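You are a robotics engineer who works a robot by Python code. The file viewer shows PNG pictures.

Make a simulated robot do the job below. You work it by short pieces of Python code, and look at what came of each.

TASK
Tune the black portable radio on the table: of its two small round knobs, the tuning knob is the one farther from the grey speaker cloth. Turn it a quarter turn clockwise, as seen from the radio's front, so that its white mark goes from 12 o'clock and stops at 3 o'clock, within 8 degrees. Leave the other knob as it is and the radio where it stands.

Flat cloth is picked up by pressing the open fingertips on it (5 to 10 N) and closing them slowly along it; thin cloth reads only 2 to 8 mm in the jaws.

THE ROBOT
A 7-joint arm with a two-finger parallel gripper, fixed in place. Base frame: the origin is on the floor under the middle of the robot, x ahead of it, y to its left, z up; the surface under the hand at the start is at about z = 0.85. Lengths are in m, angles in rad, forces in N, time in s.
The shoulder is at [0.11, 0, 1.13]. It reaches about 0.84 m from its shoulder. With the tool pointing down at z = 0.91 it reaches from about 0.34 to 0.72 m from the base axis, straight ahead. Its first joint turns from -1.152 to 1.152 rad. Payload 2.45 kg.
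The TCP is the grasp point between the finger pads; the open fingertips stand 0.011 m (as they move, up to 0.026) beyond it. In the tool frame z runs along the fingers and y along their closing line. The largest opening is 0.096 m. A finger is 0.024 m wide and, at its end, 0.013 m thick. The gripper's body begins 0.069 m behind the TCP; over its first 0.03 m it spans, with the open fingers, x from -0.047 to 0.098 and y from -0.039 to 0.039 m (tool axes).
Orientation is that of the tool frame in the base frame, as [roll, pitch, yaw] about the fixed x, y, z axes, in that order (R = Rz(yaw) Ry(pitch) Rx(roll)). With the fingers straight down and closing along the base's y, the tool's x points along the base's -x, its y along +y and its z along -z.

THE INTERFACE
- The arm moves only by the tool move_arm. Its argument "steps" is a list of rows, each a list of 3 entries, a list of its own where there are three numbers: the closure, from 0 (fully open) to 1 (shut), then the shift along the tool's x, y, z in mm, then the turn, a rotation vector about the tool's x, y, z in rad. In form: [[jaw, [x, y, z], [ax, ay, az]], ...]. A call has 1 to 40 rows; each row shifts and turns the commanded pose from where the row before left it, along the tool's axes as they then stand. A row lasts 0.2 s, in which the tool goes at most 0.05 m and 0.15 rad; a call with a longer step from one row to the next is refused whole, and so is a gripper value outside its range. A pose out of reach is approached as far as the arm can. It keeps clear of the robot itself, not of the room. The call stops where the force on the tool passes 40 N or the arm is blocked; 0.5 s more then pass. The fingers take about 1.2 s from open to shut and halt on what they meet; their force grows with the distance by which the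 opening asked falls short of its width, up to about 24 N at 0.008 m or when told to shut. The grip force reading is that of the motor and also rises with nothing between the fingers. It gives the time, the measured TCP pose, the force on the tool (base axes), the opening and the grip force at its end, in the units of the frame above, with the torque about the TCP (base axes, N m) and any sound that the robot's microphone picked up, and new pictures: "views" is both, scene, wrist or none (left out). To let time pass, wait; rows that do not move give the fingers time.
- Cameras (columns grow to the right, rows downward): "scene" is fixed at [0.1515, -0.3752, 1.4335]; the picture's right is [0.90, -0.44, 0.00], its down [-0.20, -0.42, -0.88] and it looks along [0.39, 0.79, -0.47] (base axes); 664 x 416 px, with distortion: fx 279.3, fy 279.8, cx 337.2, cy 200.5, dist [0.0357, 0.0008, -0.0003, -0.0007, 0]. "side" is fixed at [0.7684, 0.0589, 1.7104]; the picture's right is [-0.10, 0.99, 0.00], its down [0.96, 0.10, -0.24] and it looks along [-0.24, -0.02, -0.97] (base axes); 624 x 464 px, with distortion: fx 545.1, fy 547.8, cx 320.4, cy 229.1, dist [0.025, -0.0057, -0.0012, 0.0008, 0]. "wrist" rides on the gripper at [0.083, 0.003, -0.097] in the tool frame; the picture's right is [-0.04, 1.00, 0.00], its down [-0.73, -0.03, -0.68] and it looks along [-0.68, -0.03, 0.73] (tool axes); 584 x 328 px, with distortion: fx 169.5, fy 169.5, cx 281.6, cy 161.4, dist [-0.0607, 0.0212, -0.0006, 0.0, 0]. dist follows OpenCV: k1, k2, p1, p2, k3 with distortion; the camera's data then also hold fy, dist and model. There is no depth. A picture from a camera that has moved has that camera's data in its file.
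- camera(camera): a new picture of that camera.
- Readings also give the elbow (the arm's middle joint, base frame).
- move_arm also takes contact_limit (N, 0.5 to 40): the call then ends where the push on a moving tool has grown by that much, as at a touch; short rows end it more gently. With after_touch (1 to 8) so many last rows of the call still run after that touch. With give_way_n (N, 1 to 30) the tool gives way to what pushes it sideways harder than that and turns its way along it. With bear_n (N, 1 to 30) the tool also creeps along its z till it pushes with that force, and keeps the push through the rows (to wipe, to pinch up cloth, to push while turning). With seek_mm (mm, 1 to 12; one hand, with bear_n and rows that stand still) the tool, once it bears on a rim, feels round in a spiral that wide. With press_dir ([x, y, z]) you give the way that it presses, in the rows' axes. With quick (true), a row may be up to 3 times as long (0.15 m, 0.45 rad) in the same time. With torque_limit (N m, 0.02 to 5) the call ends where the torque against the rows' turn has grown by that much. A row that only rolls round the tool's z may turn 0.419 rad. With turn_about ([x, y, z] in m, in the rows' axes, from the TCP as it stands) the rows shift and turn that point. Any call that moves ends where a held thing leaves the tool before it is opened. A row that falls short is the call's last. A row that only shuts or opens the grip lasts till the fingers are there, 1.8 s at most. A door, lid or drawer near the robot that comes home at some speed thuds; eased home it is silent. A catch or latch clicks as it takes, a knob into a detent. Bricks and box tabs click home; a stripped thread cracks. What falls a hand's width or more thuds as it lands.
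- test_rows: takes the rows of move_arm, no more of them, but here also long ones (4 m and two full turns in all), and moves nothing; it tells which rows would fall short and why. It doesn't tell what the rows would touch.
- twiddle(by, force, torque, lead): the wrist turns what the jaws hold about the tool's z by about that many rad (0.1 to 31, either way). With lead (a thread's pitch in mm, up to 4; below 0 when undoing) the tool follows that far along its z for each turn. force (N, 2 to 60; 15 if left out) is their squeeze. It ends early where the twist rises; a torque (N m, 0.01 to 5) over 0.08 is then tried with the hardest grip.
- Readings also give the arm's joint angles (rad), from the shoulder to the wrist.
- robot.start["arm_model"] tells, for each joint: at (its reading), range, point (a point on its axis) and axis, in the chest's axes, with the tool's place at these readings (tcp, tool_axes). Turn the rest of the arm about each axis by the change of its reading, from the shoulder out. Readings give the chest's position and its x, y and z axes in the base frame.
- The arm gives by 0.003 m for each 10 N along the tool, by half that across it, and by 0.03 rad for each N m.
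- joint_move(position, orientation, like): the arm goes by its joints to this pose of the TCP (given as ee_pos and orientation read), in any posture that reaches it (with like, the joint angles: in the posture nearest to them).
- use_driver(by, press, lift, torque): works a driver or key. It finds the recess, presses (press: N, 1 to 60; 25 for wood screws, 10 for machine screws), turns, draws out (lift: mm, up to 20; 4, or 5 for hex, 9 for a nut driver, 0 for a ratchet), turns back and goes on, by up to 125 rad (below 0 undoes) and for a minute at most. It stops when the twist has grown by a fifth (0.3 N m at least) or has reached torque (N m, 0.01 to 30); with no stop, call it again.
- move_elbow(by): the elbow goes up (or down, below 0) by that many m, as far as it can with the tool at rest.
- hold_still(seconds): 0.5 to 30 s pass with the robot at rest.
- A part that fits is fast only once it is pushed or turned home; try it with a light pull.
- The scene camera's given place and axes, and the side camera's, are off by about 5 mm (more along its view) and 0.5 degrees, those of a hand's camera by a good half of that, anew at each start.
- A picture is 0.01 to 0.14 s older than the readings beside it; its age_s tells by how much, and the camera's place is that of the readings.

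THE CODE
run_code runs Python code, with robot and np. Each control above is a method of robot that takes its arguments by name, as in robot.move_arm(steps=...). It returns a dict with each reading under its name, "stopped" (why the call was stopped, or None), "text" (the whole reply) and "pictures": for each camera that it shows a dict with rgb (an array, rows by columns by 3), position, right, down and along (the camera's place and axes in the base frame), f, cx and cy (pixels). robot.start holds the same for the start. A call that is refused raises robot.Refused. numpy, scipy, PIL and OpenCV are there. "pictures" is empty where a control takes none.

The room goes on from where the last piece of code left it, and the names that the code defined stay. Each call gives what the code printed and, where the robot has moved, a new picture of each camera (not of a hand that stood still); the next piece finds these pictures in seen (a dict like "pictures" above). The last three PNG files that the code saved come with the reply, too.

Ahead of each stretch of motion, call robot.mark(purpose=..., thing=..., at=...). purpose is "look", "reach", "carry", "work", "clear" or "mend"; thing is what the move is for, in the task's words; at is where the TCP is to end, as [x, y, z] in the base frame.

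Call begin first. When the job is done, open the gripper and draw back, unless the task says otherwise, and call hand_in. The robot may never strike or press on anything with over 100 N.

Request:
begin()

```text
The code runs in /workdir/runs/start0.
clock: 0.0
ee_pos: [0.4052, 0.0961, 1.1455]
orientation: [-3.141, 0.0, 3.141]
ft_force: [0.5, 0.3, 0.5]
moment: [-0.01, -0.01, -0.01]
width: 0.0959
gripper_force: 0.1
joint angles: [-0.291, -0.005, 0.021, 1.974, 0.0, 1.173, 0.314]
elbow: [0.1342, 0.005, 1.4525]
chest position: [0.1105, 0.0, 1.1297]
chest axes: [[1.0, 0.0, 0.0], [0.0, 1.0, 0.0], [0.0, 0.0, 1.0]]
at 0 s; pictures: scene, wrist, side
```

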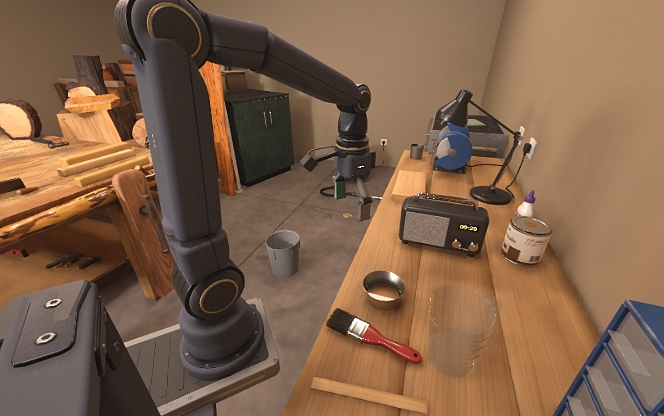

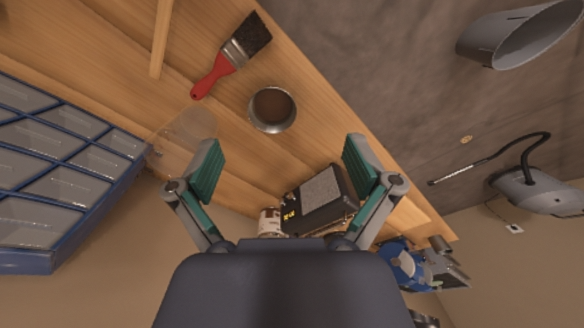

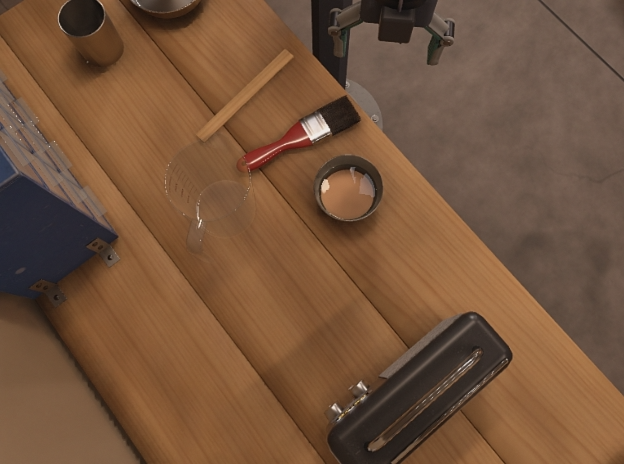

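```python
from PIL import Image
import cv2
print(robot.start.keys())
P=robot.start['pictures']
for k,v in P.items():
    print(k,{a:b for a,b in v.items() if a!='rgb'})
print(robot.start['arm_model'])
def crop(p,box,s,name):
    im=Image.fromarray(p['rgb'] if isinstance(p,dict) else p).crop(box)
    im=im.resize((im.width*s,im.height*s),Image.BICUBIC); im.save(name)
crop(P['scene'],(390,180,510,270),8,'a.png')
crop(P['side'],(310,300,530,464),5,'b.png')
crop(P['wrist'],(250,150,380,250),7,'c.png')
```

```text
dict_keys(['stopped', 'text', 'clock', 'ee_pos', 'orientation', 'ft_force', 'moment', 'width', 'gripper_force', 'joint angles', 'elbow', 'chest position', 'chest axes', 'pictures', 'arm_model'])
scene {'position': array([ 0.1515, -0.3752,  1.4335]), 'right': array([ 0.8986, -0.4389,  0.    ]), 'down': array([-0.2046, -0.419 , -0.8846]), 'along': array([ 0.3882,  0.7949, -0.4663]), 'f': 279.3, 'cx': 337.2, 'cy': 200.5, 'fy': 279.8, 'dist': array([ 0.0357,  0.0008, -0.0003, -0.0007,  0.    ]), 'model': 'radial', 'age_s': 0.046}
wrist {'position': array([0.3231, 0.0998, 1.243 ]), 'right': array([0.0382, 0.9993, 0.0012]), 'down': array([ 0.7344, -0.029 ,  0.678 ]), 'along': array([ 0.6776, -0.025 , -0.735 ]), 'f': 169.5, 'cx': 281.6, 'cy': 161.4, 'fy': 169.5, 'dist': array([-0.0607,  0.0212, -0.0006,  0.    ,  0.    ]), 'model': 'radial', 'age_s': 0.038}
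side {'position': array([0.7684, 0.0589, 1.7104]), 'right': array([-0.1022,  0.9948,  0.    ]), 'down': array([ 0.965 ,  0.0992, -0.243 ]), 'along': array([-0.2417, -0.0248, -0.97  ]), 'f': 545.1, 'cx': 320.4, 'cy': 229.1, 'fy': 547.8, 'dist': array([ 0.025 , -0.0057, -0.0012,  0.0008,  0.    ]), 'model': 'radial', 'age_s': 0.076}
{'at': [-0.29164, -0.00506, 0.02182, 1.97379, 0.0, 1.17304, 0.31346], 'range': [[-1.11701, 1.11701], [-1.46608, 2.05949], [-2.56563, 2.56563], [0.03491, 2.56563], [-2.86234, 2.86234], [-2.00713, 2.00713], [-3.00197, 3.00197]], 'point': [[0.0, 0.0, -0.116], [0.0, 0.0, 0.0], [-0.0005, -0.0001, 0.0967], [0.0249, 0.0081, 0.3225], [0.1186, 0.0385, 0.3113], [0.2961, 0.096, 0.2328], [0.2961, 0.096, 0.1678]], 'axis': [[0.0, 0.0, -1.0], [-0.2875, 0.9578, 0.0], [-0.0049, -0.0015, 1.0], [-0.3083, 0.9513, -0.0001], [0.877, 0.2842, -0.3875], [-0.3083, 0.9513, 0.0], [-0.0001, -0.0001, -1.0]], 'slides': [False, False, False, False, False, False, False], 'tcp': [0.2961, 0.096, 0.0162], 'tool_axes': [[-1.0, 0.0, 0.0001], [0.0, 1.0, -0.0001], [-0.0001, -0.0001, -1.0]]}
at 0 s; pictures: a.png, b.png, c.png
```

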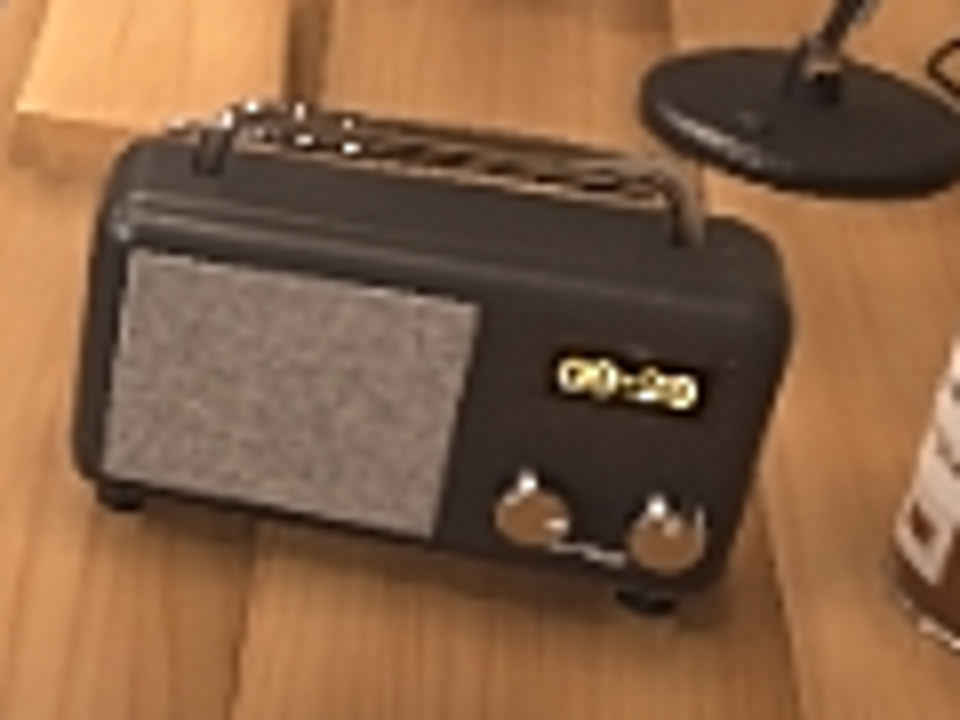

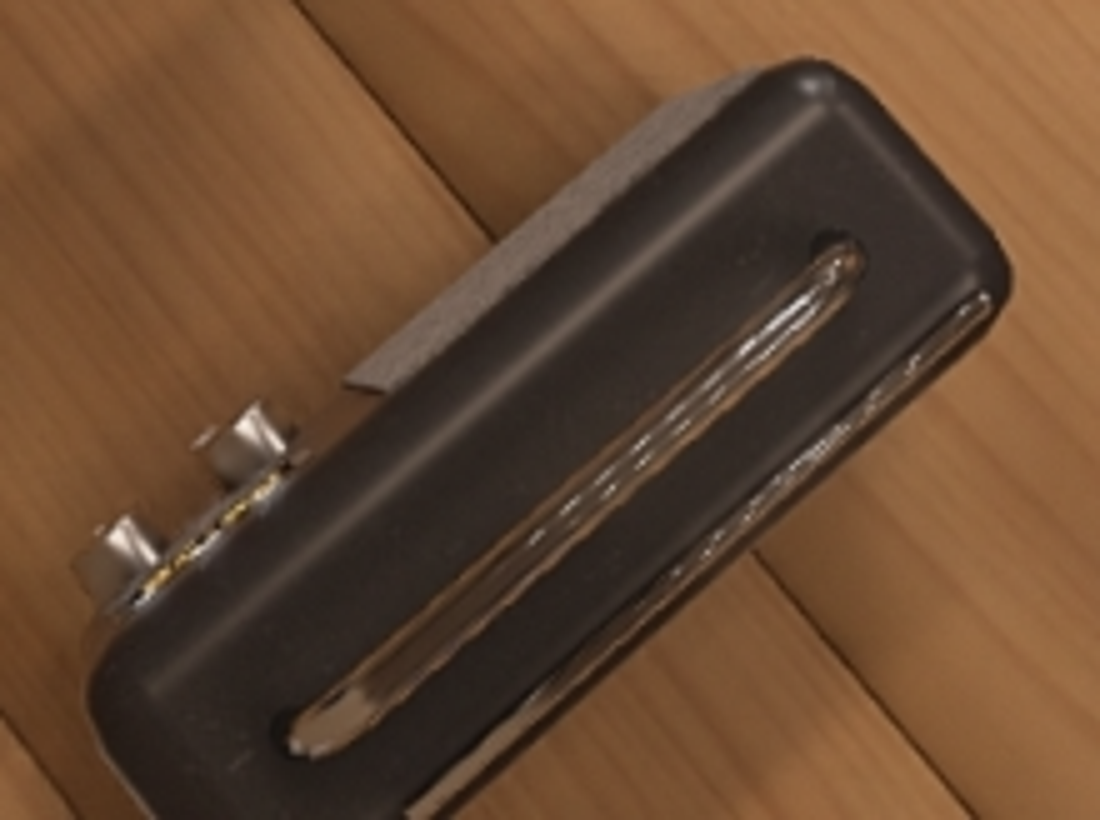

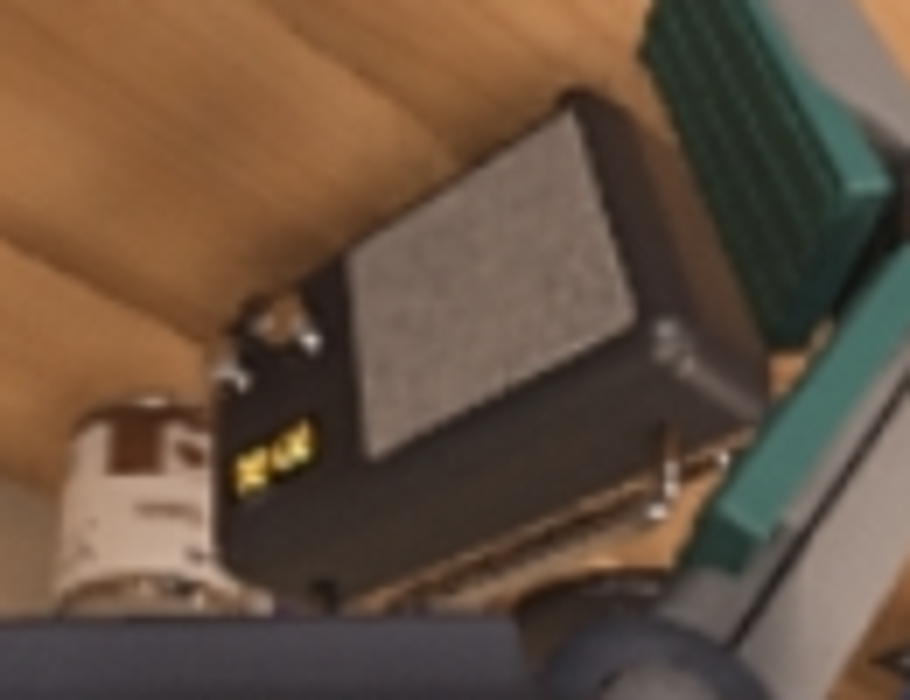

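```python
from scipy.spatial.transform import Rotation as Rot
def K(p): return np.array([[p['f'],0,p['cx']],[0,p['fy'],p['cy']],[0,0,1.]])
def Rc(p): return np.array([p['right'],p['down'],p['along']])
def ray(p,uv):
    n=cv2.undistortPoints(np.array([[uv]],float),K(p),np.array(p['dist']))[0,0]
    d=Rc(p).T@np.array([n[0],n[1],1]); return np.array(p['position']),d/np.linalg.norm(d)
def proj(p,X):
    X=np.atleast_2d(np.array(X,float)); c=(X-p['position'])@Rc(p).T
    return cv2.projectPoints(c,np.zeros(3),np.zeros(3),K(p),np.array(p['dist']))[0][:,0]
def tri(obs):
    A=np.zeros((3,3));b=np.zeros(3);rs=[ray(p,uv) for p,uv in obs]
    for o,d in rs:
        M=np.eye(3)-np.outer(d,d);A+=M;b+=M@o
    X=np.linalg.solve(A,b)
    return X,[round(float(np.linalg.norm(np.cross(X-o,d))),4) for o,d in rs]
def onz(p,uv,z):
    o,d=ray(p,uv); return o+d*(z-o[2])/d[2]
def avg(cam,n=6):
    ps=[robot.camera(camera=cam)['pictures'][cam] for i in range(n)]
    q=dict(ps[-1]); q['rgb']=np.mean([p['rgb'].astype(float) for p in ps],0).round().astype(np.uint8); return q
A0={c:avg(c) for c in ['scene','side','wrist']}
np.set_printoptions(precision=4,suppress=True)
crop(A0['scene'],(440,218,490,263),20,'a.png')
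crop(A0['side'],(318,365,398,435),14,'b.png')
crop(A0['wrist'],(272,180,312,222),20,'c.png')
def u(box,s,xy): return (box[0]+(xy[0]+.5)/s-.5, box[1]+(xy[1]+.5)/s-.5)
S,D,W=A0['scene'],A0['side'],A0['wrist']
bs,bd,bw=(390,180),(310,300),(250,150)
print('tune',tri([(S,u(bs,8,(664,543))),(D,u(bd,5,(97,543)))]))
print('vol',tri([(S,u(bs,8,(528,517))),(D,u(bd,5,(228,428))),(W,u(bw,7,(277,324)))]))
print('cloth bl',tri([(S,u(bs,8,(103,470))),(D,u(bd,5,(668,100))),(W,u(bw,7,(570,110)))]))
print('cloth br',tri([(S,u(bs,8,(433,538))),(D,u(bd,5,(343,380))),(W,u(bw,7,(348,258)))]))
print('cloth tl',tri([(S,u(bs,8,(132,250))),(W,u(bw,7,(634,320)))]))
print('cloth tr',tri([(S,u(bs,8,(478,305))),(W,u(bw,7,(368,459)))]))
```

```text
tune (array([0.8264, 0.0724, 0.9044]), [0.0052, 0.0052])
vol (array([0.7921, 0.1068, 0.9051]), [0.0056, 0.005, 0.0008])
cloth bl (array([0.6856, 0.2333, 0.8777]), [0.0085, 0.0049, 0.0039])
cloth br (array([0.7778, 0.1403, 0.878 ]), [0.0091, 0.0069, 0.0027])
cloth tl (array([0.7067, 0.2449, 0.9715]), [0.0014, 0.0014])
cloth tr (array([0.7947, 0.145 , 0.9771]), [0.0006, 0.0006])
at 0 s; pictures: a.png, b.png, c.png
```

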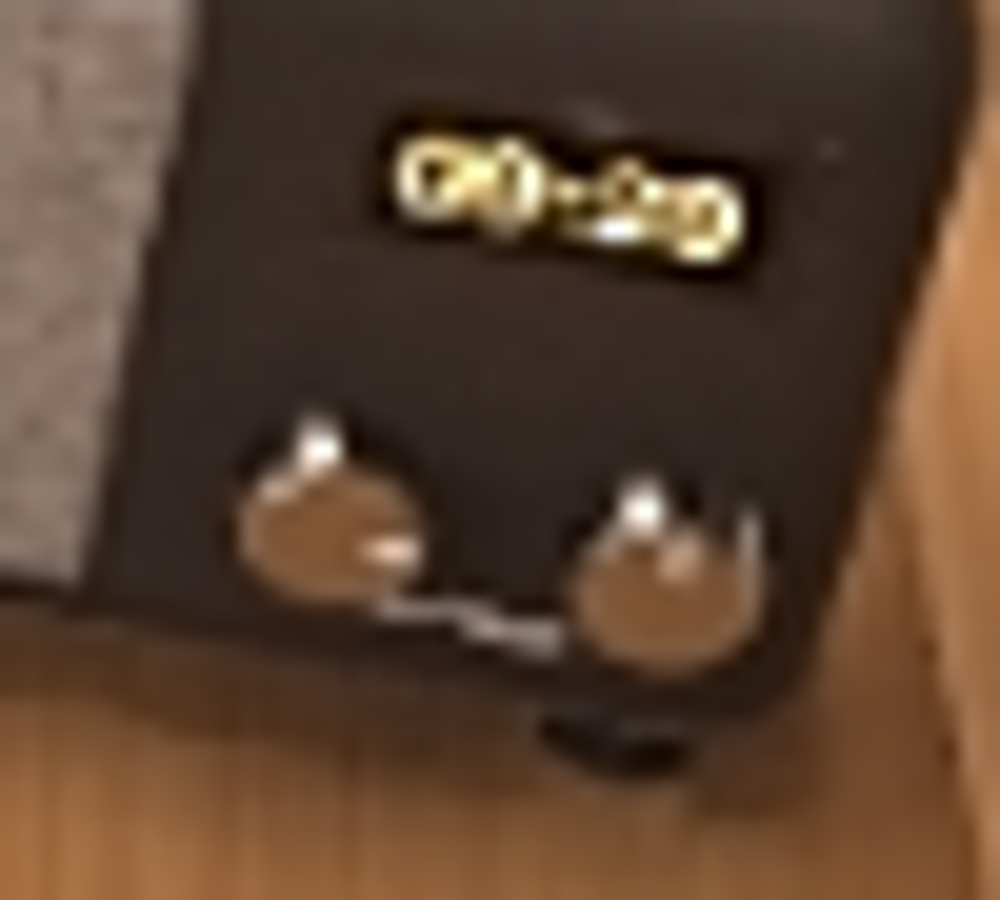

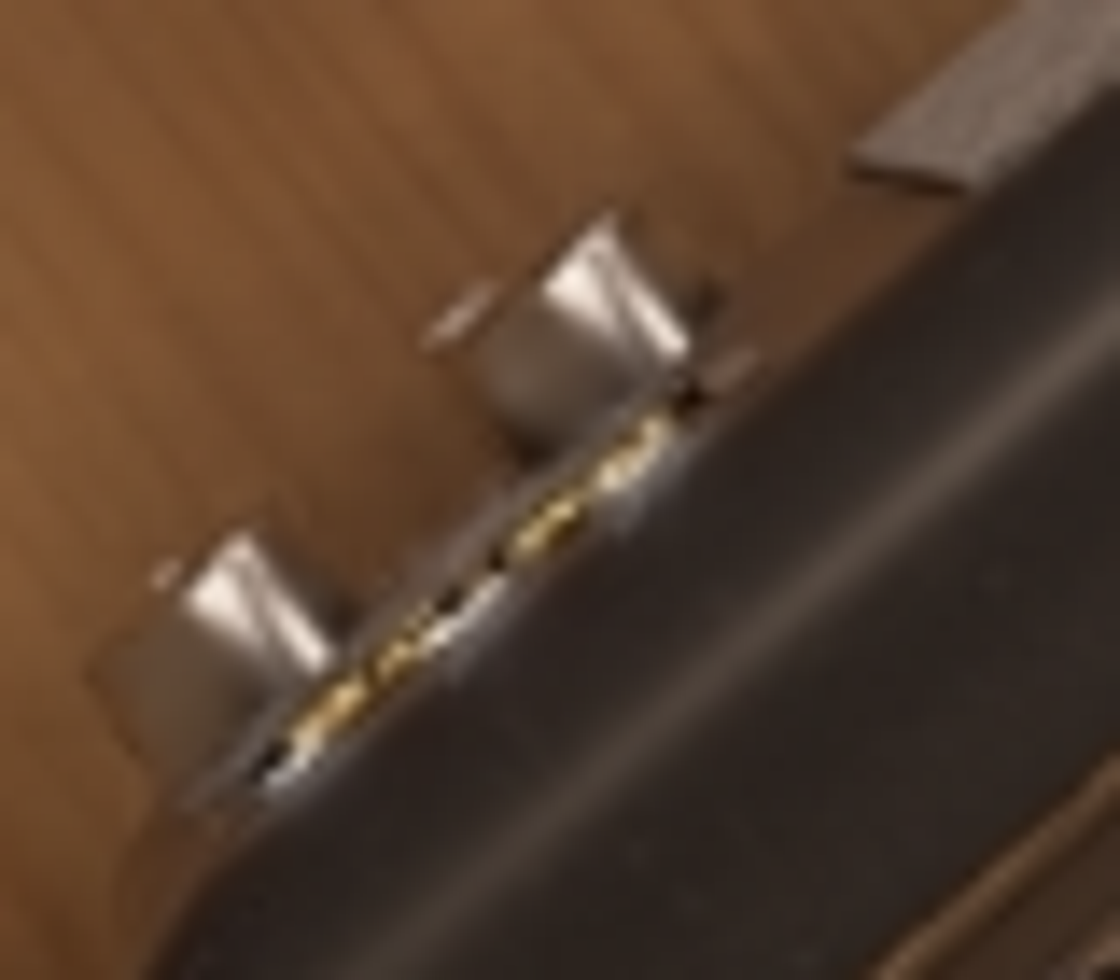

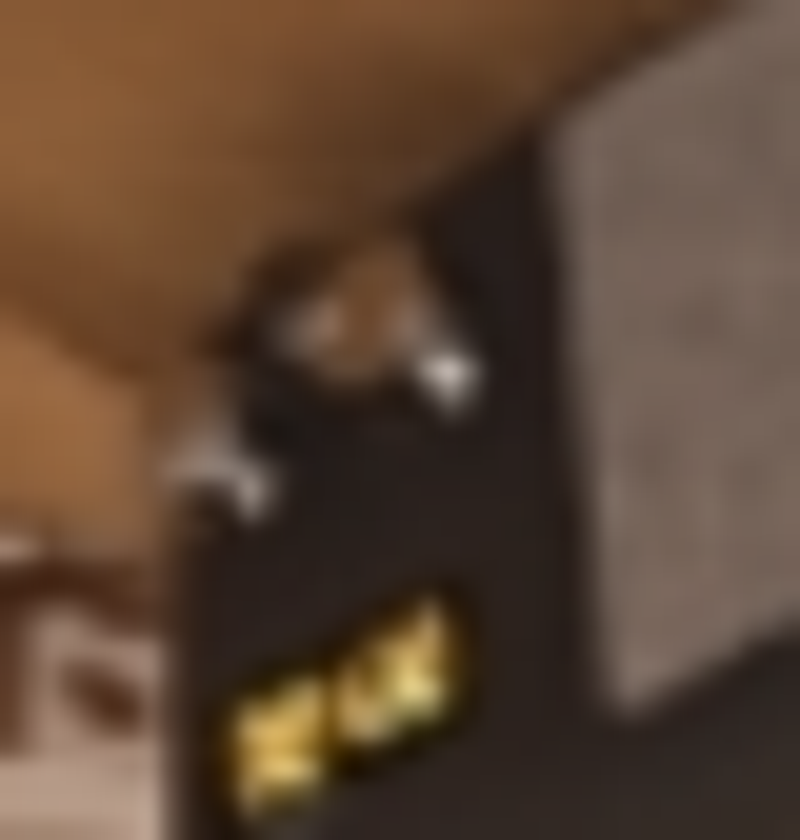

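```python
crop(A0['scene'],(300,255,520,416),5,'a.png')
crop(A0['side'],(150,35,400,265),4,'b.png')
crop(A0['wrist'],(125,0,315,190),5,'c.png')
```

```text
at 0 s; pictures: a.png, b.png, c.png
```

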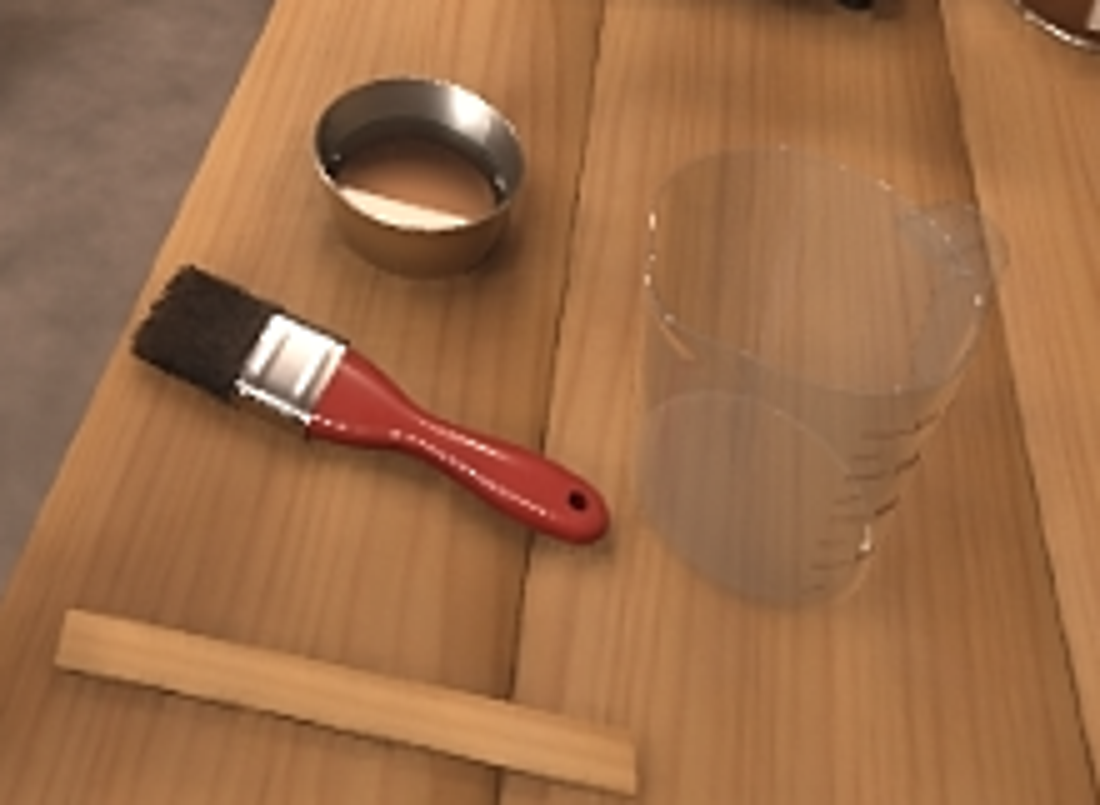

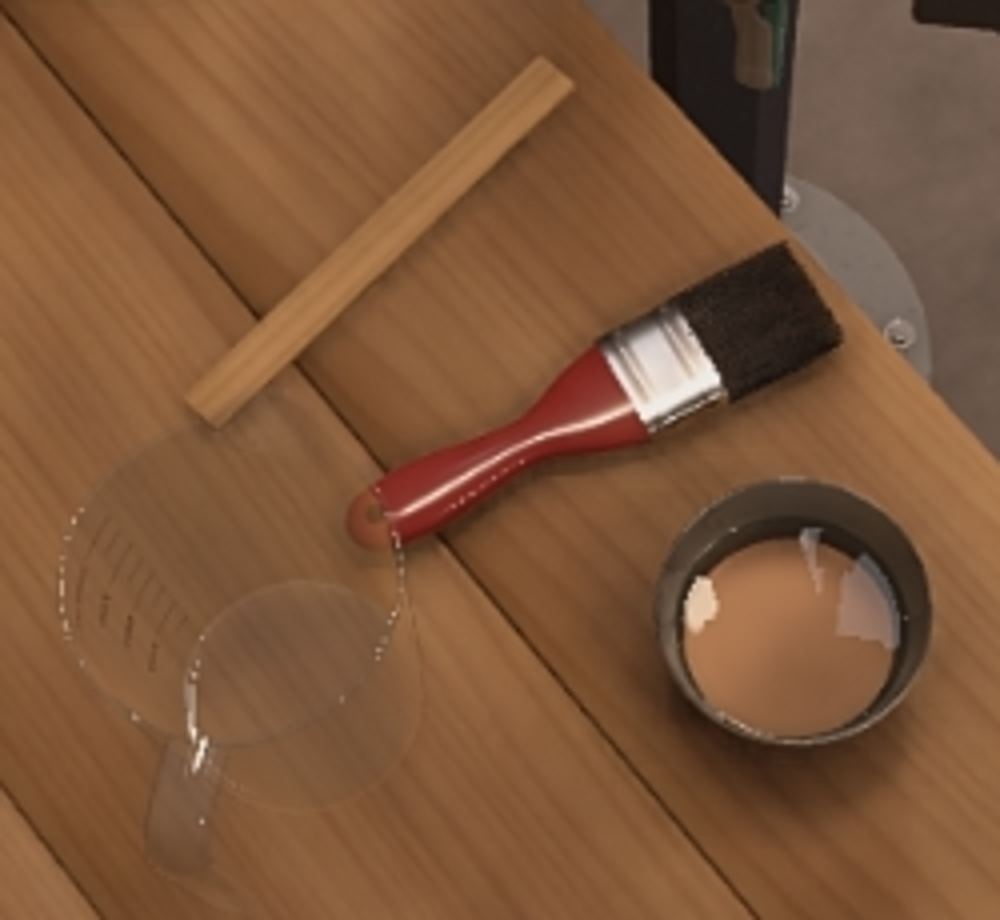

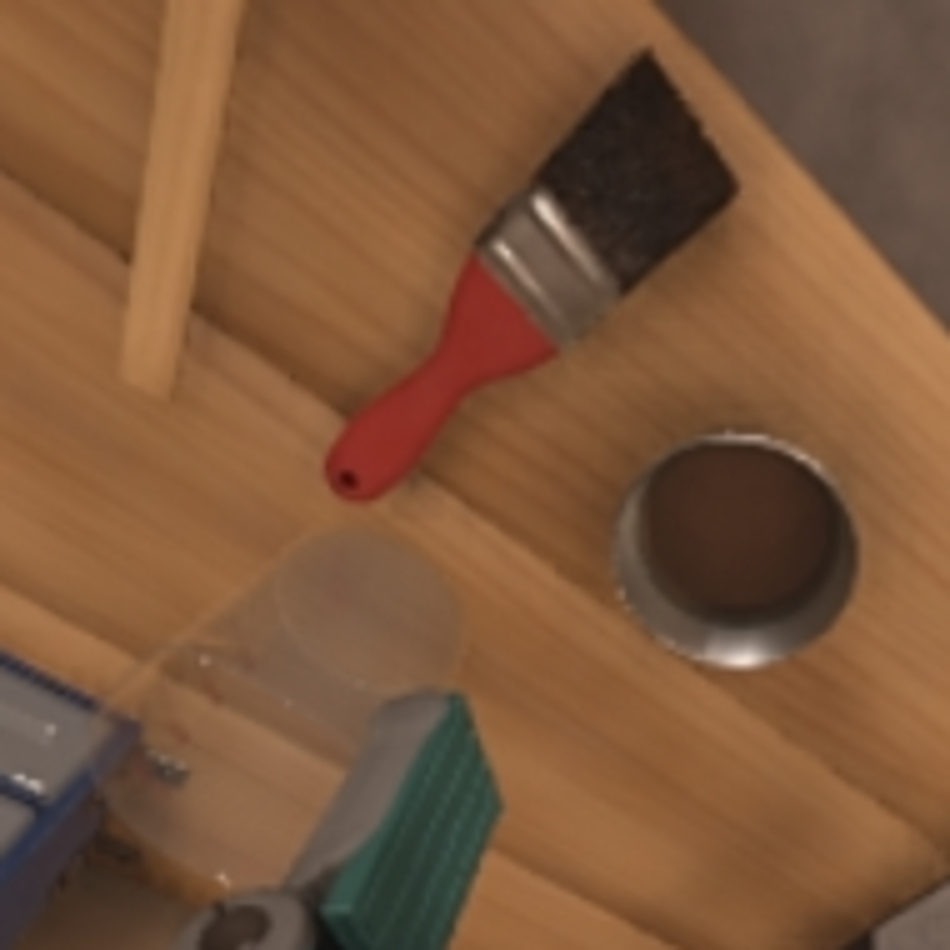

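```python
crop(A0['scene'],(285,75,405,230),7,'a.png')
crop(A0['side'],(310,0,480,90),7,'b.png')
crop(A0['wrist'],(140,110,430,290),4,'c.png')
```

```text
at 0 s; pictures: a.png, b.png, c.png
```

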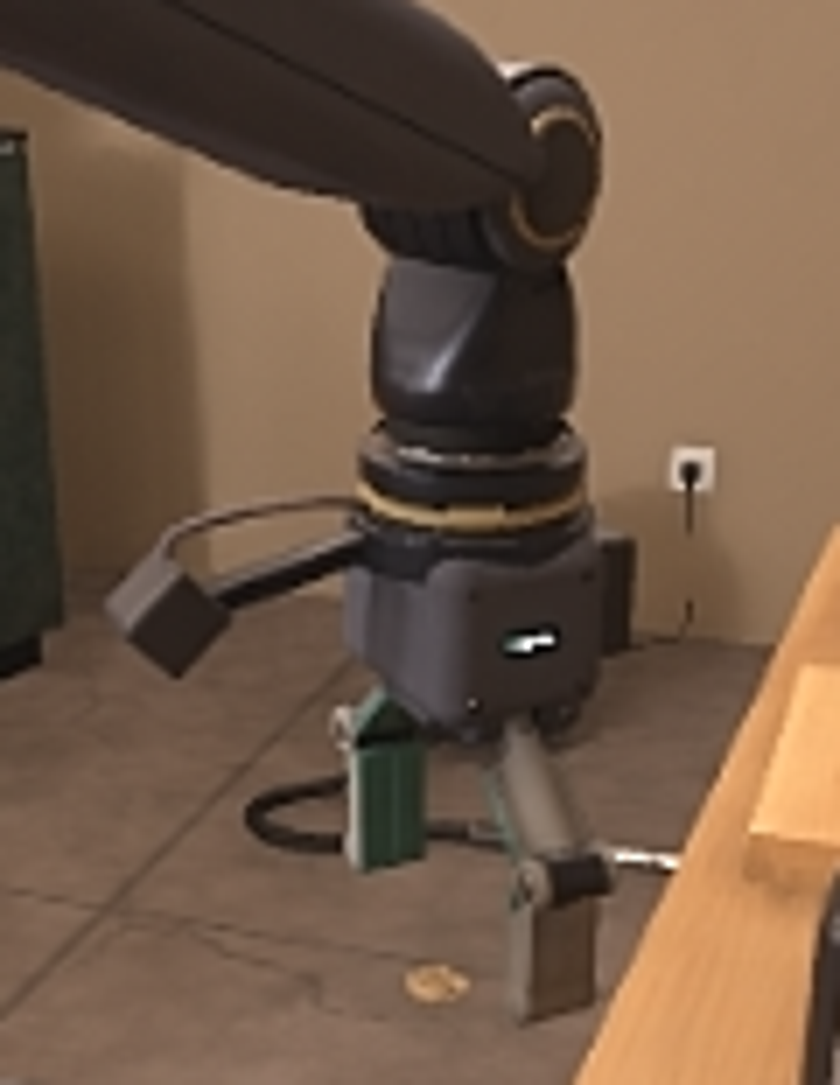

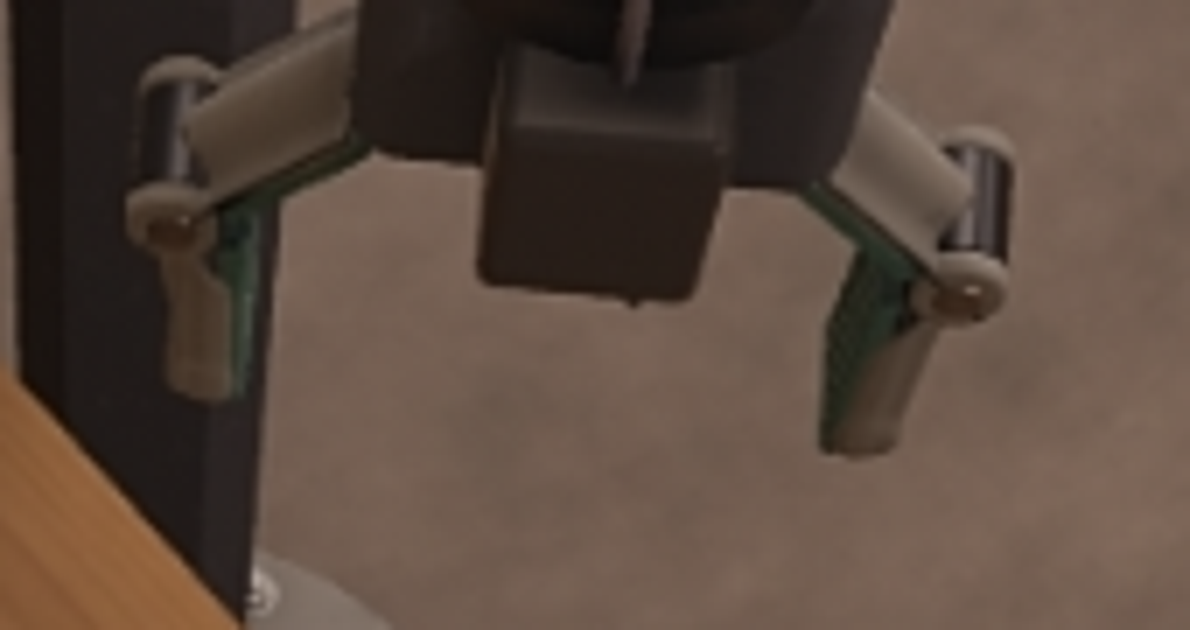

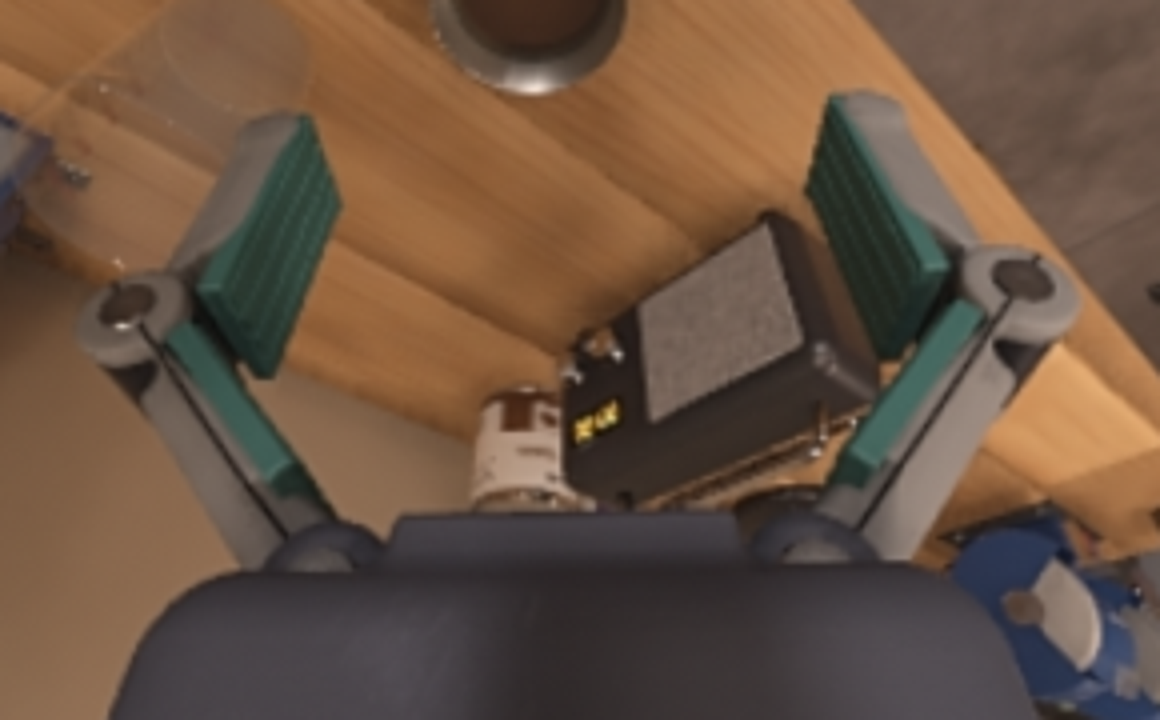

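```python
from scipy.optimize import least_squares
s1=lambda x,y:u((300,255),5,(x,y)); d1=lambda x,y:u((150,35),4,(x,y)); w1=lambda x,y:u((125,0),5,(x,y))
s2=lambda x,y:u((285,75),7,(x,y)); d2=lambda x,y:u((310,0),7,(x,y)); w2=lambda x,y:u((140,110),4,(x,y))
s3=lambda x,y:u((440,218),20,(x,y)); d3=lambda x,y:u((318,365),14,(x,y)); w3=lambda x,y:u((272,180),20,(x,y))
s0=lambda x,y:u(bs,8,(x,y)); d0=lambda x,y:u(bd,5,(x,y)); w0=lambda x,y:u(bw,7,(x,y))
obs={
'hole':dict(S=s1(577,501),D=d1(375,514),W=w1(347,479)),
'st1':dict(S=s1(68,611),D=d1(575,86)),
'st2':dict(S=s1(55,664),D=d1(541,56)),
'st3':dict(S=s1(634,741),D=d1(217,427),W=w1(168,399)),
'st4':dict(S=s1(636,793),D=d1(186,398),W=w1(120,377)),
'br1':dict(S=s1(190,265),D=d1(843,340),W=w1(739,186)),
'br2':dict(S=s1(133,347),D=d1(785,241),W=w1(648,48)),
'bowl':dict(S=s1(419,153),D=d1(794,610),W=w1(736,551)),
'tune':dict(S=s3(665,602),D=d3(180,587)),
'vol':dict(S=s3(328,536),D=d3(520,280),W=w3(362,315)),
'tmark':dict(S=s3(680,560),D=d3(166,574)),
'vmark':dict(S=s3(392,549),D=d3(455,320)),
'cbl':dict(S=s0(103,472),D=d0(668,100),W=w0(570,110)),
'cbr':dict(S=s3(76,584),D=d3(850,158),W=w3(550,125)),
'ctl':dict(S=s0(132,250),W=w0(634,320)),
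'ctr':dict(S=s0(478,305),W=w3(618,720)),
'disp':dict(S=s3(568,198),D=d3(470,600),W=w3(342,708)),
'fRp':dict(D=d2(243,397),W=w2(341,207)),
'fRm':dict(S=s2(510,1005),W=w2(308,114)),
'fLp':dict(S=s2(425,857),D=d2(820,447),W=w2(806,188)),
'fLm':dict(S=s2(366,872),W=w2(830,96)),
}
tcp0=np.array(robot.start['ee_pos'])
known={'fRp':tcp0+[.011,-.048,-.011],'fRm':tcp0+[-.011,-.048,-.011],'fLp':tcp0+[.011,.048,-.011],'fLm':tcp0+[-.011,.048,-.011]}
cams=dict(S=S,D=D,W=W)
def adj(p,x):
    q=dict(p); R=Rc(p); q['position']=np.array(p['position'])+R.T@x[:3]
    R2=Rot.from_rotvec(x[3:]).as_matrix()@R
    q['right'],q['down'],q['along']=R2; return q
names=list(obs)
X0=np.array([tri([(cams[c],uv) for c,uv in obs[n].items()])[0] for n in names])
def res(x):
    cs={c:adj(cams[c],x[6*i:6*i+6]) for i,c in enumerate('SDW')}
    X=x[18:].reshape(-1,3); r=[]
    for n,Xi in zip(names,X):
        for c,uv in obs[n].items(): r+=list((proj(cs[c],Xi)[0]-uv)/0.5)
        if n in known: r+=list((Xi-known[n])/0.0012)
    for i,k in enumerate([1,1,.55]):
        r+=list(x[6*i:6*i+3]/(np.array([.004,.004,.006])*k))+list(x[6*i+3:6*i+6]/(.007*k))
    return np.array(r)
sol=least_squares(res,np.r_[np.zeros(18),X0.ravel()],loss='soft_l1',x_scale=0.01)
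print(sol.cost,sol.x[:18].reshape(3,6))
X=dict(zip(names,sol.x[18:].reshape(-1,3)))
cs={c:adj(cams[c],sol.x[6*i:6*i+6]) for i,c in enumerate('SDW')}
for n in names: print(n,X[n],{c:(proj(cs[c],X[n])[0]-uv).round(1).tolist() for c,uv in obs[n].items()})
print('jug top',tri([(cs['S'],s1(815,268)),(cs['D'],d1(232,580))]))
print('jug bot',tri([(cs['S'],s1(755,497)),(cs['D'],d1(305,695)),(cs['W'],w1(368,610))]))
print('jug handle',tri([(cs['S'],s1(975,215)),(cs['D'],d1(178,850))]))
```

```text
13.70188615175993 [[-0.0024  0.0004 -0.0016  0.0011  0.0108  0.0006]
 [-0.0005  0.0004  0.0026  0.0008  0.0031  0.0021]
 [-0.0008 -0.0024  0.0036 -0.0005  0.0008 -0.0019]]
hole [ 0.4601 -0.1038  0.8613] {'S': [0.5, 0.1], 'D': [0.1, -0.2], 'W': [0.2, -0.0]}
st1 [ 0.2499 -0.0458  0.8491] {'S': [0.4, 0.2], 'D': [0.3, -0.2]}
st2 [ 0.2377 -0.0624  0.85  ] {'S': [0.2, 0.1], 'D': [0.1, -0.1]}
st3 [ 0.4247 -0.1788  0.8476] {'S': [-0.3, -0.2], 'D': [-0.3, 0.3], 'W': [-0.1, -0.2]}
st4 [ 0.4136 -0.193   0.8497] {'S': [0.1, -0.2], 'D': [-0.1, 0.1], 'W': [0.0, -0.5]}
br1 [0.3619 0.0812 0.8587] {'S': [-0.9, 0.3], 'D': [0.0, -0.2], 'W': [0.0, 1.0]}
br2 [0.3196 0.0525 0.8565] {'S': [-0.3, -0.4], 'D': [-0.1, 0.6], 'W': [-0.2, -0.2]}
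bowl [0.4926 0.0712 0.8879] {'S': [-0.6, 0.3], 'D': [-0.0, -0.0], 'W': [0.0, 0.6]}
tune [0.8217 0.076  0.9004] {'S': [-0.2, -0.0], 'D': [-0.1, 0.0]}
vol [0.7884 0.1077 0.9016] {'S': [0.5, 0.1], 'D': [0.2, -0.1], 'W': [0.0, -0.0]}
tmark [0.82   0.0743 0.91  ] {'S': [-0.2, -0.0], 'D': [-0.1, 0.0]}
vmark [0.793  0.1013 0.9022] {'S': [0.1, 0.0], 'D': [0.0, -0.0]}
cbl [0.6815 0.2336 0.8747] {'S': [0.1, 0.2], 'D': [0.1, -0.0], 'W': [-0.1, 0.1]}
cbr [0.7734 0.1422 0.8744] {'S': [-0.2, -0.1], 'D': [-0.3, 0.1], 'W': [0.5, -0.1]}
ctl [0.682  0.234  0.9835] {'S': [0.0, -0.0], 'W': [-0.0, -0.0]}
ctr [0.7737 0.142  0.9847] {'S': [0.1, -0.2], 'W': [-0.0, -0.2]}
disp [0.8159 0.1021 0.959 ] {'S': [0.4, 0.3], 'D': [0.2, -0.1], 'W': [-0.0, 0.2]}
fRp [0.4169 0.048  1.1352] {'D': [0.0, 0.0], 'W': [-0.0, -0.1]}
fRm [0.394  0.0478 1.1346] {'S': [-0.3, 0.3], 'W': [0.0, 0.1]}
fLp [0.4162 0.1443 1.1347] {'S': [0.1, -0.2], 'D': [-0.1, 0.0], 'W': [0.0, -0.1]}
fLm [0.3941 0.1445 1.1343] {'S': [0.0, -0.3], 'W': [-0.1, -0.0]}
jug top (array([ 0.5363, -0.1267,  0.9878]), [0.001, 0.001])
jug bot (array([ 0.5362, -0.1267,  0.8467]), [0.0025, 0.0022, 0.0021])
jug handle (array([ 0.6293, -0.1306,  0.9768]), [0.0017, 0.0017])
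at 0 s; pictures: none, as the robot has not moved
```

```python
am=robot.start['arm_model']; chest=np.array(robot.start['chest position'])
q0=np.array(am['at']); PT=np.array(am['point']); AX=np.array(am['axis']); AX/=np.linalg.norm(AX,axis=1)[:,None]; RG=np.array(am['range'])
def fk(q):
    R=np.eye(3);t=np.zeros(3);pts=[];axs=[]
    for i in range(7):
        pts.append(R@PT[i]+t+chest);axs.append(R@AX[i])
        Ri=Rot.from_rotvec(AX[i]*(q[i]-q0[i])).as_matrix()
        t=t+R@(PT[i]-Ri@PT[i]);R=R@Ri
    return R@np.array(am['tcp'])+t+chest,R@np.array(am['tool_axes']).T,np.array(pts),np.array(axs)
def ik(p,R,qi):
    def f(q):
        a,b,_,_=fk(q); return np.r_[(a-p)*5,Rot.from_matrix(b@R.T).as_rotvec(),(q-qi)*0.003]
    s=least_squares(f,np.clip(qi,RG[:,0]+1e-3,RG[:,1]-1e-3),bounds=(RG[:,0],RG[:,1])); return s.x,np.linalg.norm(s.fun[:6])
up=np.array([0,0,1.]); yaw=np.radians(45.1)
n=np.array([np.cos(yaw),np.sin(yaw),0]); rr=np.cross(n,up); Kc=X['tune'].copy()
def toolR(al,ph,n=None):
    n=globals()['n'] if n is None else n
    al,ph=np.radians([al,ph])
    z=n*np.cos(al)-up*np.sin(al); x=-n*np.sin(al)-up*np.cos(al)
    return Rot.from_rotvec(n*ph).as_matrix()@np.c_[x,np.cross(z,x),z]
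# shape of the hand from the scene picture (points taken in the plane y = tcp y)
def ony(p,uv,y):
    o,d=ray(p,uv); return o+d*(y-o[1])/d[1]
R0=Rot.from_euler('xyz',robot.start['orientation']).as_matrix()
for nm,xy,dy in [('cam a',(105,605),.02),('cam b',(178,678),-.02),('cam c',(228,612),-.02),('cam d',(178,567),-.02),('cam e',(128,635),-.02),('cam f',(150,545),.02),('box',(636,540),-.015),('box2',(630,645),-.015),('ring l',(357,490),.02),('ring r',(587,490),-.02),('wr top',(540,65),-.02)]:
    print(nm,R0.T@(ony(cs['S'],s2(*xy),tcp0[1]+dy)-tcp0))
print('wrist cap',onz(cs['S'],s2(558,172),1.3625)-tcp0)
for al in [25,30,35,40,45]:
    q=np.array([0,0.9,0,1.2,0,-.8,-1.2])
    for ph in [-80,-70,-50,-30,-10,10,20]:
        R=toolR(al,ph); p=Kc+n*0.006-R@np.array([-0.004,0,0.016])
        q,e=ik(p,R,q); pts=fk(q)[2]
        print(al,ph,q.round(2),round(e,4),'wrist',pts[5].round(3),round(np.linalg.norm(pts[5]-chest),3),'elbow',pts[3].round(3))
```

```text
cam a [ 0.1033  0.0199 -0.1049]
cam b [ 0.0974 -0.0201 -0.0969]
cam c [ 0.0827 -0.0201 -0.1126]
cam d [ 0.0958 -0.0201 -0.1267]
cam e [ 0.1102 -0.0201 -0.1109]
cam f [ 0.0893  0.0199 -0.1198]
box [-0.0451 -0.015  -0.1121]
box2 [-0.0453 -0.015  -0.0802]
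ring l [ 0.0268  0.0199 -0.127 ]
ring r [-0.0247 -0.0201 -0.1308]
wr top [-0.005  -0.0201 -0.2394]
wrist cap [ 0.0018 -0.0362  0.217 ]
25 -80 [-0.03  1.4  -0.07  1.2  -0.4  -1.02 -1.14] 0.0 wrist [ 0.61  -0.004  0.917] 0.543 elbow [0.433 0.009 1.157]
25 -70 [-0.    1.36 -0.03  1.22 -0.48 -0.93 -0.97] 0.0 wrist [ 0.613 -0.007  0.933] 0.54 elbow [0.432 0.    1.17 ]
25 -50 [ 0.07  1.31  0.06  1.21 -0.71 -0.75 -0.56] 0.0 wrist [ 0.625 -0.019  0.961] 0.541 elbow [ 0.428 -0.021  1.187]
25 -30 [ 0.11  1.3   0.08  1.13 -1.06 -0.65  0.04] 0.0 wrist [ 0.642 -0.037  0.982] 0.553 elbow [ 0.427 -0.034  1.189]
25 -10 [ 0.1   1.34 -0.01  0.98 -1.38 -0.74  0.72] 0.0 wrist [ 0.664 -0.059  0.994] 0.573 elbow [ 0.429 -0.032  1.176]
25 10 [ 0.1   1.45 -0.1   0.74 -1.55 -0.92  1.3 ] 0.0 wrist [ 0.688 -0.082  0.994] 0.599 elbow [ 0.432 -0.037  1.141]
25 20 [ 0.12  1.54 -0.13  0.55 -1.61 -1.02  1.58] 0.0 wrist [ 0.699 -0.093  0.989] 0.612 elbow [ 0.431 -0.043  1.111]
30 -80 [-0.06  1.38 -0.06  1.25 -0.26 -0.99 -1.24] 0.0 wrist [0.604 0.015 0.92 ] 0.536 elbow [0.432 0.019 1.164]
30 -70 [-0.03  1.33 -0.01  1.27 -0.34 -0.88 -1.08] 0.0 wrist [0.607 0.011 0.939] 0.532 elbow [0.43  0.008 1.18 ]
30 -50 [ 0.08  1.27  0.13  1.26 -0.6  -0.65 -0.71] 0.0 wrist [ 0.621 -0.003  0.973] 0.534 elbow [ 0.426 -0.023  1.198]
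30 -30 [ 0.17  1.27  0.23  1.17 -1.1  -0.48 -0.04] 0.0 wrist [ 0.642 -0.024  0.998] 0.548 elbow [ 0.423 -0.047  1.2  ]
30 -10 [ 0.1   1.31  0.02  0.99 -1.52 -0.65  0.83] 0.0 wrist [ 0.668 -0.05   1.011] 0.573 elbow [ 0.427 -0.031  1.187]
30 10 [ 0.1   1.44 -0.1   0.69 -1.71 -0.9   1.44] 0.0 wrist [ 0.696 -0.078  1.011] 0.603 elbow [ 0.432 -0.035  1.144]
30 20 [ 0.12  1.58 -0.14  0.41 -1.76 -1.04  1.76] 0.0 wrist [ 0.71  -0.091  1.006] 0.618 elbow [ 0.43  -0.043  1.1  ]
35 -80 [-0.1   1.36 -0.05  1.27 -0.12 -0.97 -1.32] 0.0 wrist [0.599 0.034 0.923] 0.532 elbow [0.43  0.031 1.169]
35 -70 [-0.06  1.31  0.    1.3  -0.19 -0.85 -1.19] 0.0 wrist [0.603 0.03  0.945] 0.527 elbow [0.428 0.019 1.187]
35 -50 [ 0.09  1.24  0.19  1.29 -0.43 -0.56 -0.89] 0.0 wrist [0.619 0.014 0.984] 0.529 elbow [ 0.424 -0.022  1.207]
35 -30 [ 0.4   1.36  0.74  1.18 -0.68 -0.12 -0.87] 0.0 wrist [ 0.644 -0.01   1.013] 0.546 elbow [ 0.412 -0.107  1.176]
35 -10 [ 0.49  1.53  1.09  0.98 -0.55  0.32 -1.04] 0.0 wrist [ 0.674 -0.04   1.029] 0.574 elbow [ 0.407 -0.13   1.128]
35 10 [ 0.4   1.65  1.23  0.61 -0.39  0.73 -1.05] 0.0 wrist [ 0.706 -0.072  1.028] 0.608 elbow [ 0.416 -0.101  1.097]
35 20 [ 0.23  1.72  1.31  0.18 -0.32  1.04 -1.05] 0.0138 wrist [ 0.718 -0.086  1.023] 0.622 elbow [ 0.426 -0.045  1.074]
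40 -80 [-0.14  1.35 -0.05  1.29  0.04 -0.95 -1.4 ] 0.0 wrist [0.596 0.054 0.926] 0.529 elbow [0.428 0.044 1.173]
40 -70 [-0.1   1.29  0.01  1.32 -0.03 -0.82 -1.29] 0.0 wrist [0.601 0.049 0.95 ] 0.524 elbow [0.426 0.031 1.192]
40 -50 [ 0.07  1.22  0.21  1.3  -0.22 -0.49 -1.08] 0.0 wrist [0.619 0.031 0.994] 0.527 elbow [ 0.422 -0.015  1.215]
40 -30 [ 0.31  1.29  0.62  1.18 -0.33 -0.09 -1.08] 0.0 wrist [0.646 0.004 1.027] 0.546 elbow [ 0.416 -0.082  1.197]
40 -10 [ 0.39  1.41  0.84  0.95 -0.22  0.33 -1.13] 0.0 wrist [ 0.68  -0.03   1.045] 0.577 elbow [ 0.415 -0.103  1.162]
40 10 [ 0.3   1.57  0.94  0.48 -0.1   0.83 -1.07] 0.0 wrist [ 0.716 -0.066  1.045] 0.615 elbow [ 0.425 -0.073  1.113]
40 20 [ 0.2   1.67  1.    0.18 -0.08  1.06 -1.01] 0.0462 wrist [ 0.721 -0.079  1.038] 0.622 elbow [ 0.428 -0.041  1.082]
45 -80 [-0.18  1.35 -0.05  1.28  0.19 -0.94 -1.49] 0.0 wrist [0.595 0.074 0.928] 0.53 elbow [0.426 0.057 1.174]
45 -70 [-0.14  1.28  0.01  1.32  0.15 -0.79 -1.4 ] 0.0 wrist [0.6   0.069 0.956] 0.524 elbow [0.424 0.043 1.196]
45 -50 [ 0.02  1.2   0.2   1.3   0.02 -0.45 -1.26] 0.0 wrist [0.62  0.049 1.004] 0.527 elbow [ 0.421 -0.001  1.221]
45 -30 [ 0.21  1.23  0.46  1.17  0.   -0.05 -1.24] 0.0 wrist [0.651 0.019 1.04 ] 0.548 elbow [ 0.418 -0.052  1.215]
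45 -10 [ 0.26  1.32  0.58  0.91  0.09  0.39 -1.21] 0.0 wrist [ 0.688 -0.018  1.06 ] 0.582 elbow [ 0.422 -0.069  1.186]
45 10 [ 0.15  1.61  0.62  0.18  0.14  1.03 -1.05] 0.0052 wrist [ 0.726 -0.058  1.059] 0.622 elbow [ 0.431 -0.03   1.094]
45 20 [ 0.17  1.63  0.68  0.18  0.16  1.09 -0.98] 0.0821 wrist [ 0.724 -0.071  1.052] 0.622 elbow [ 0.429 -0.037  1.089]
at 0 s; pictures: none, as the robot has not moved
```

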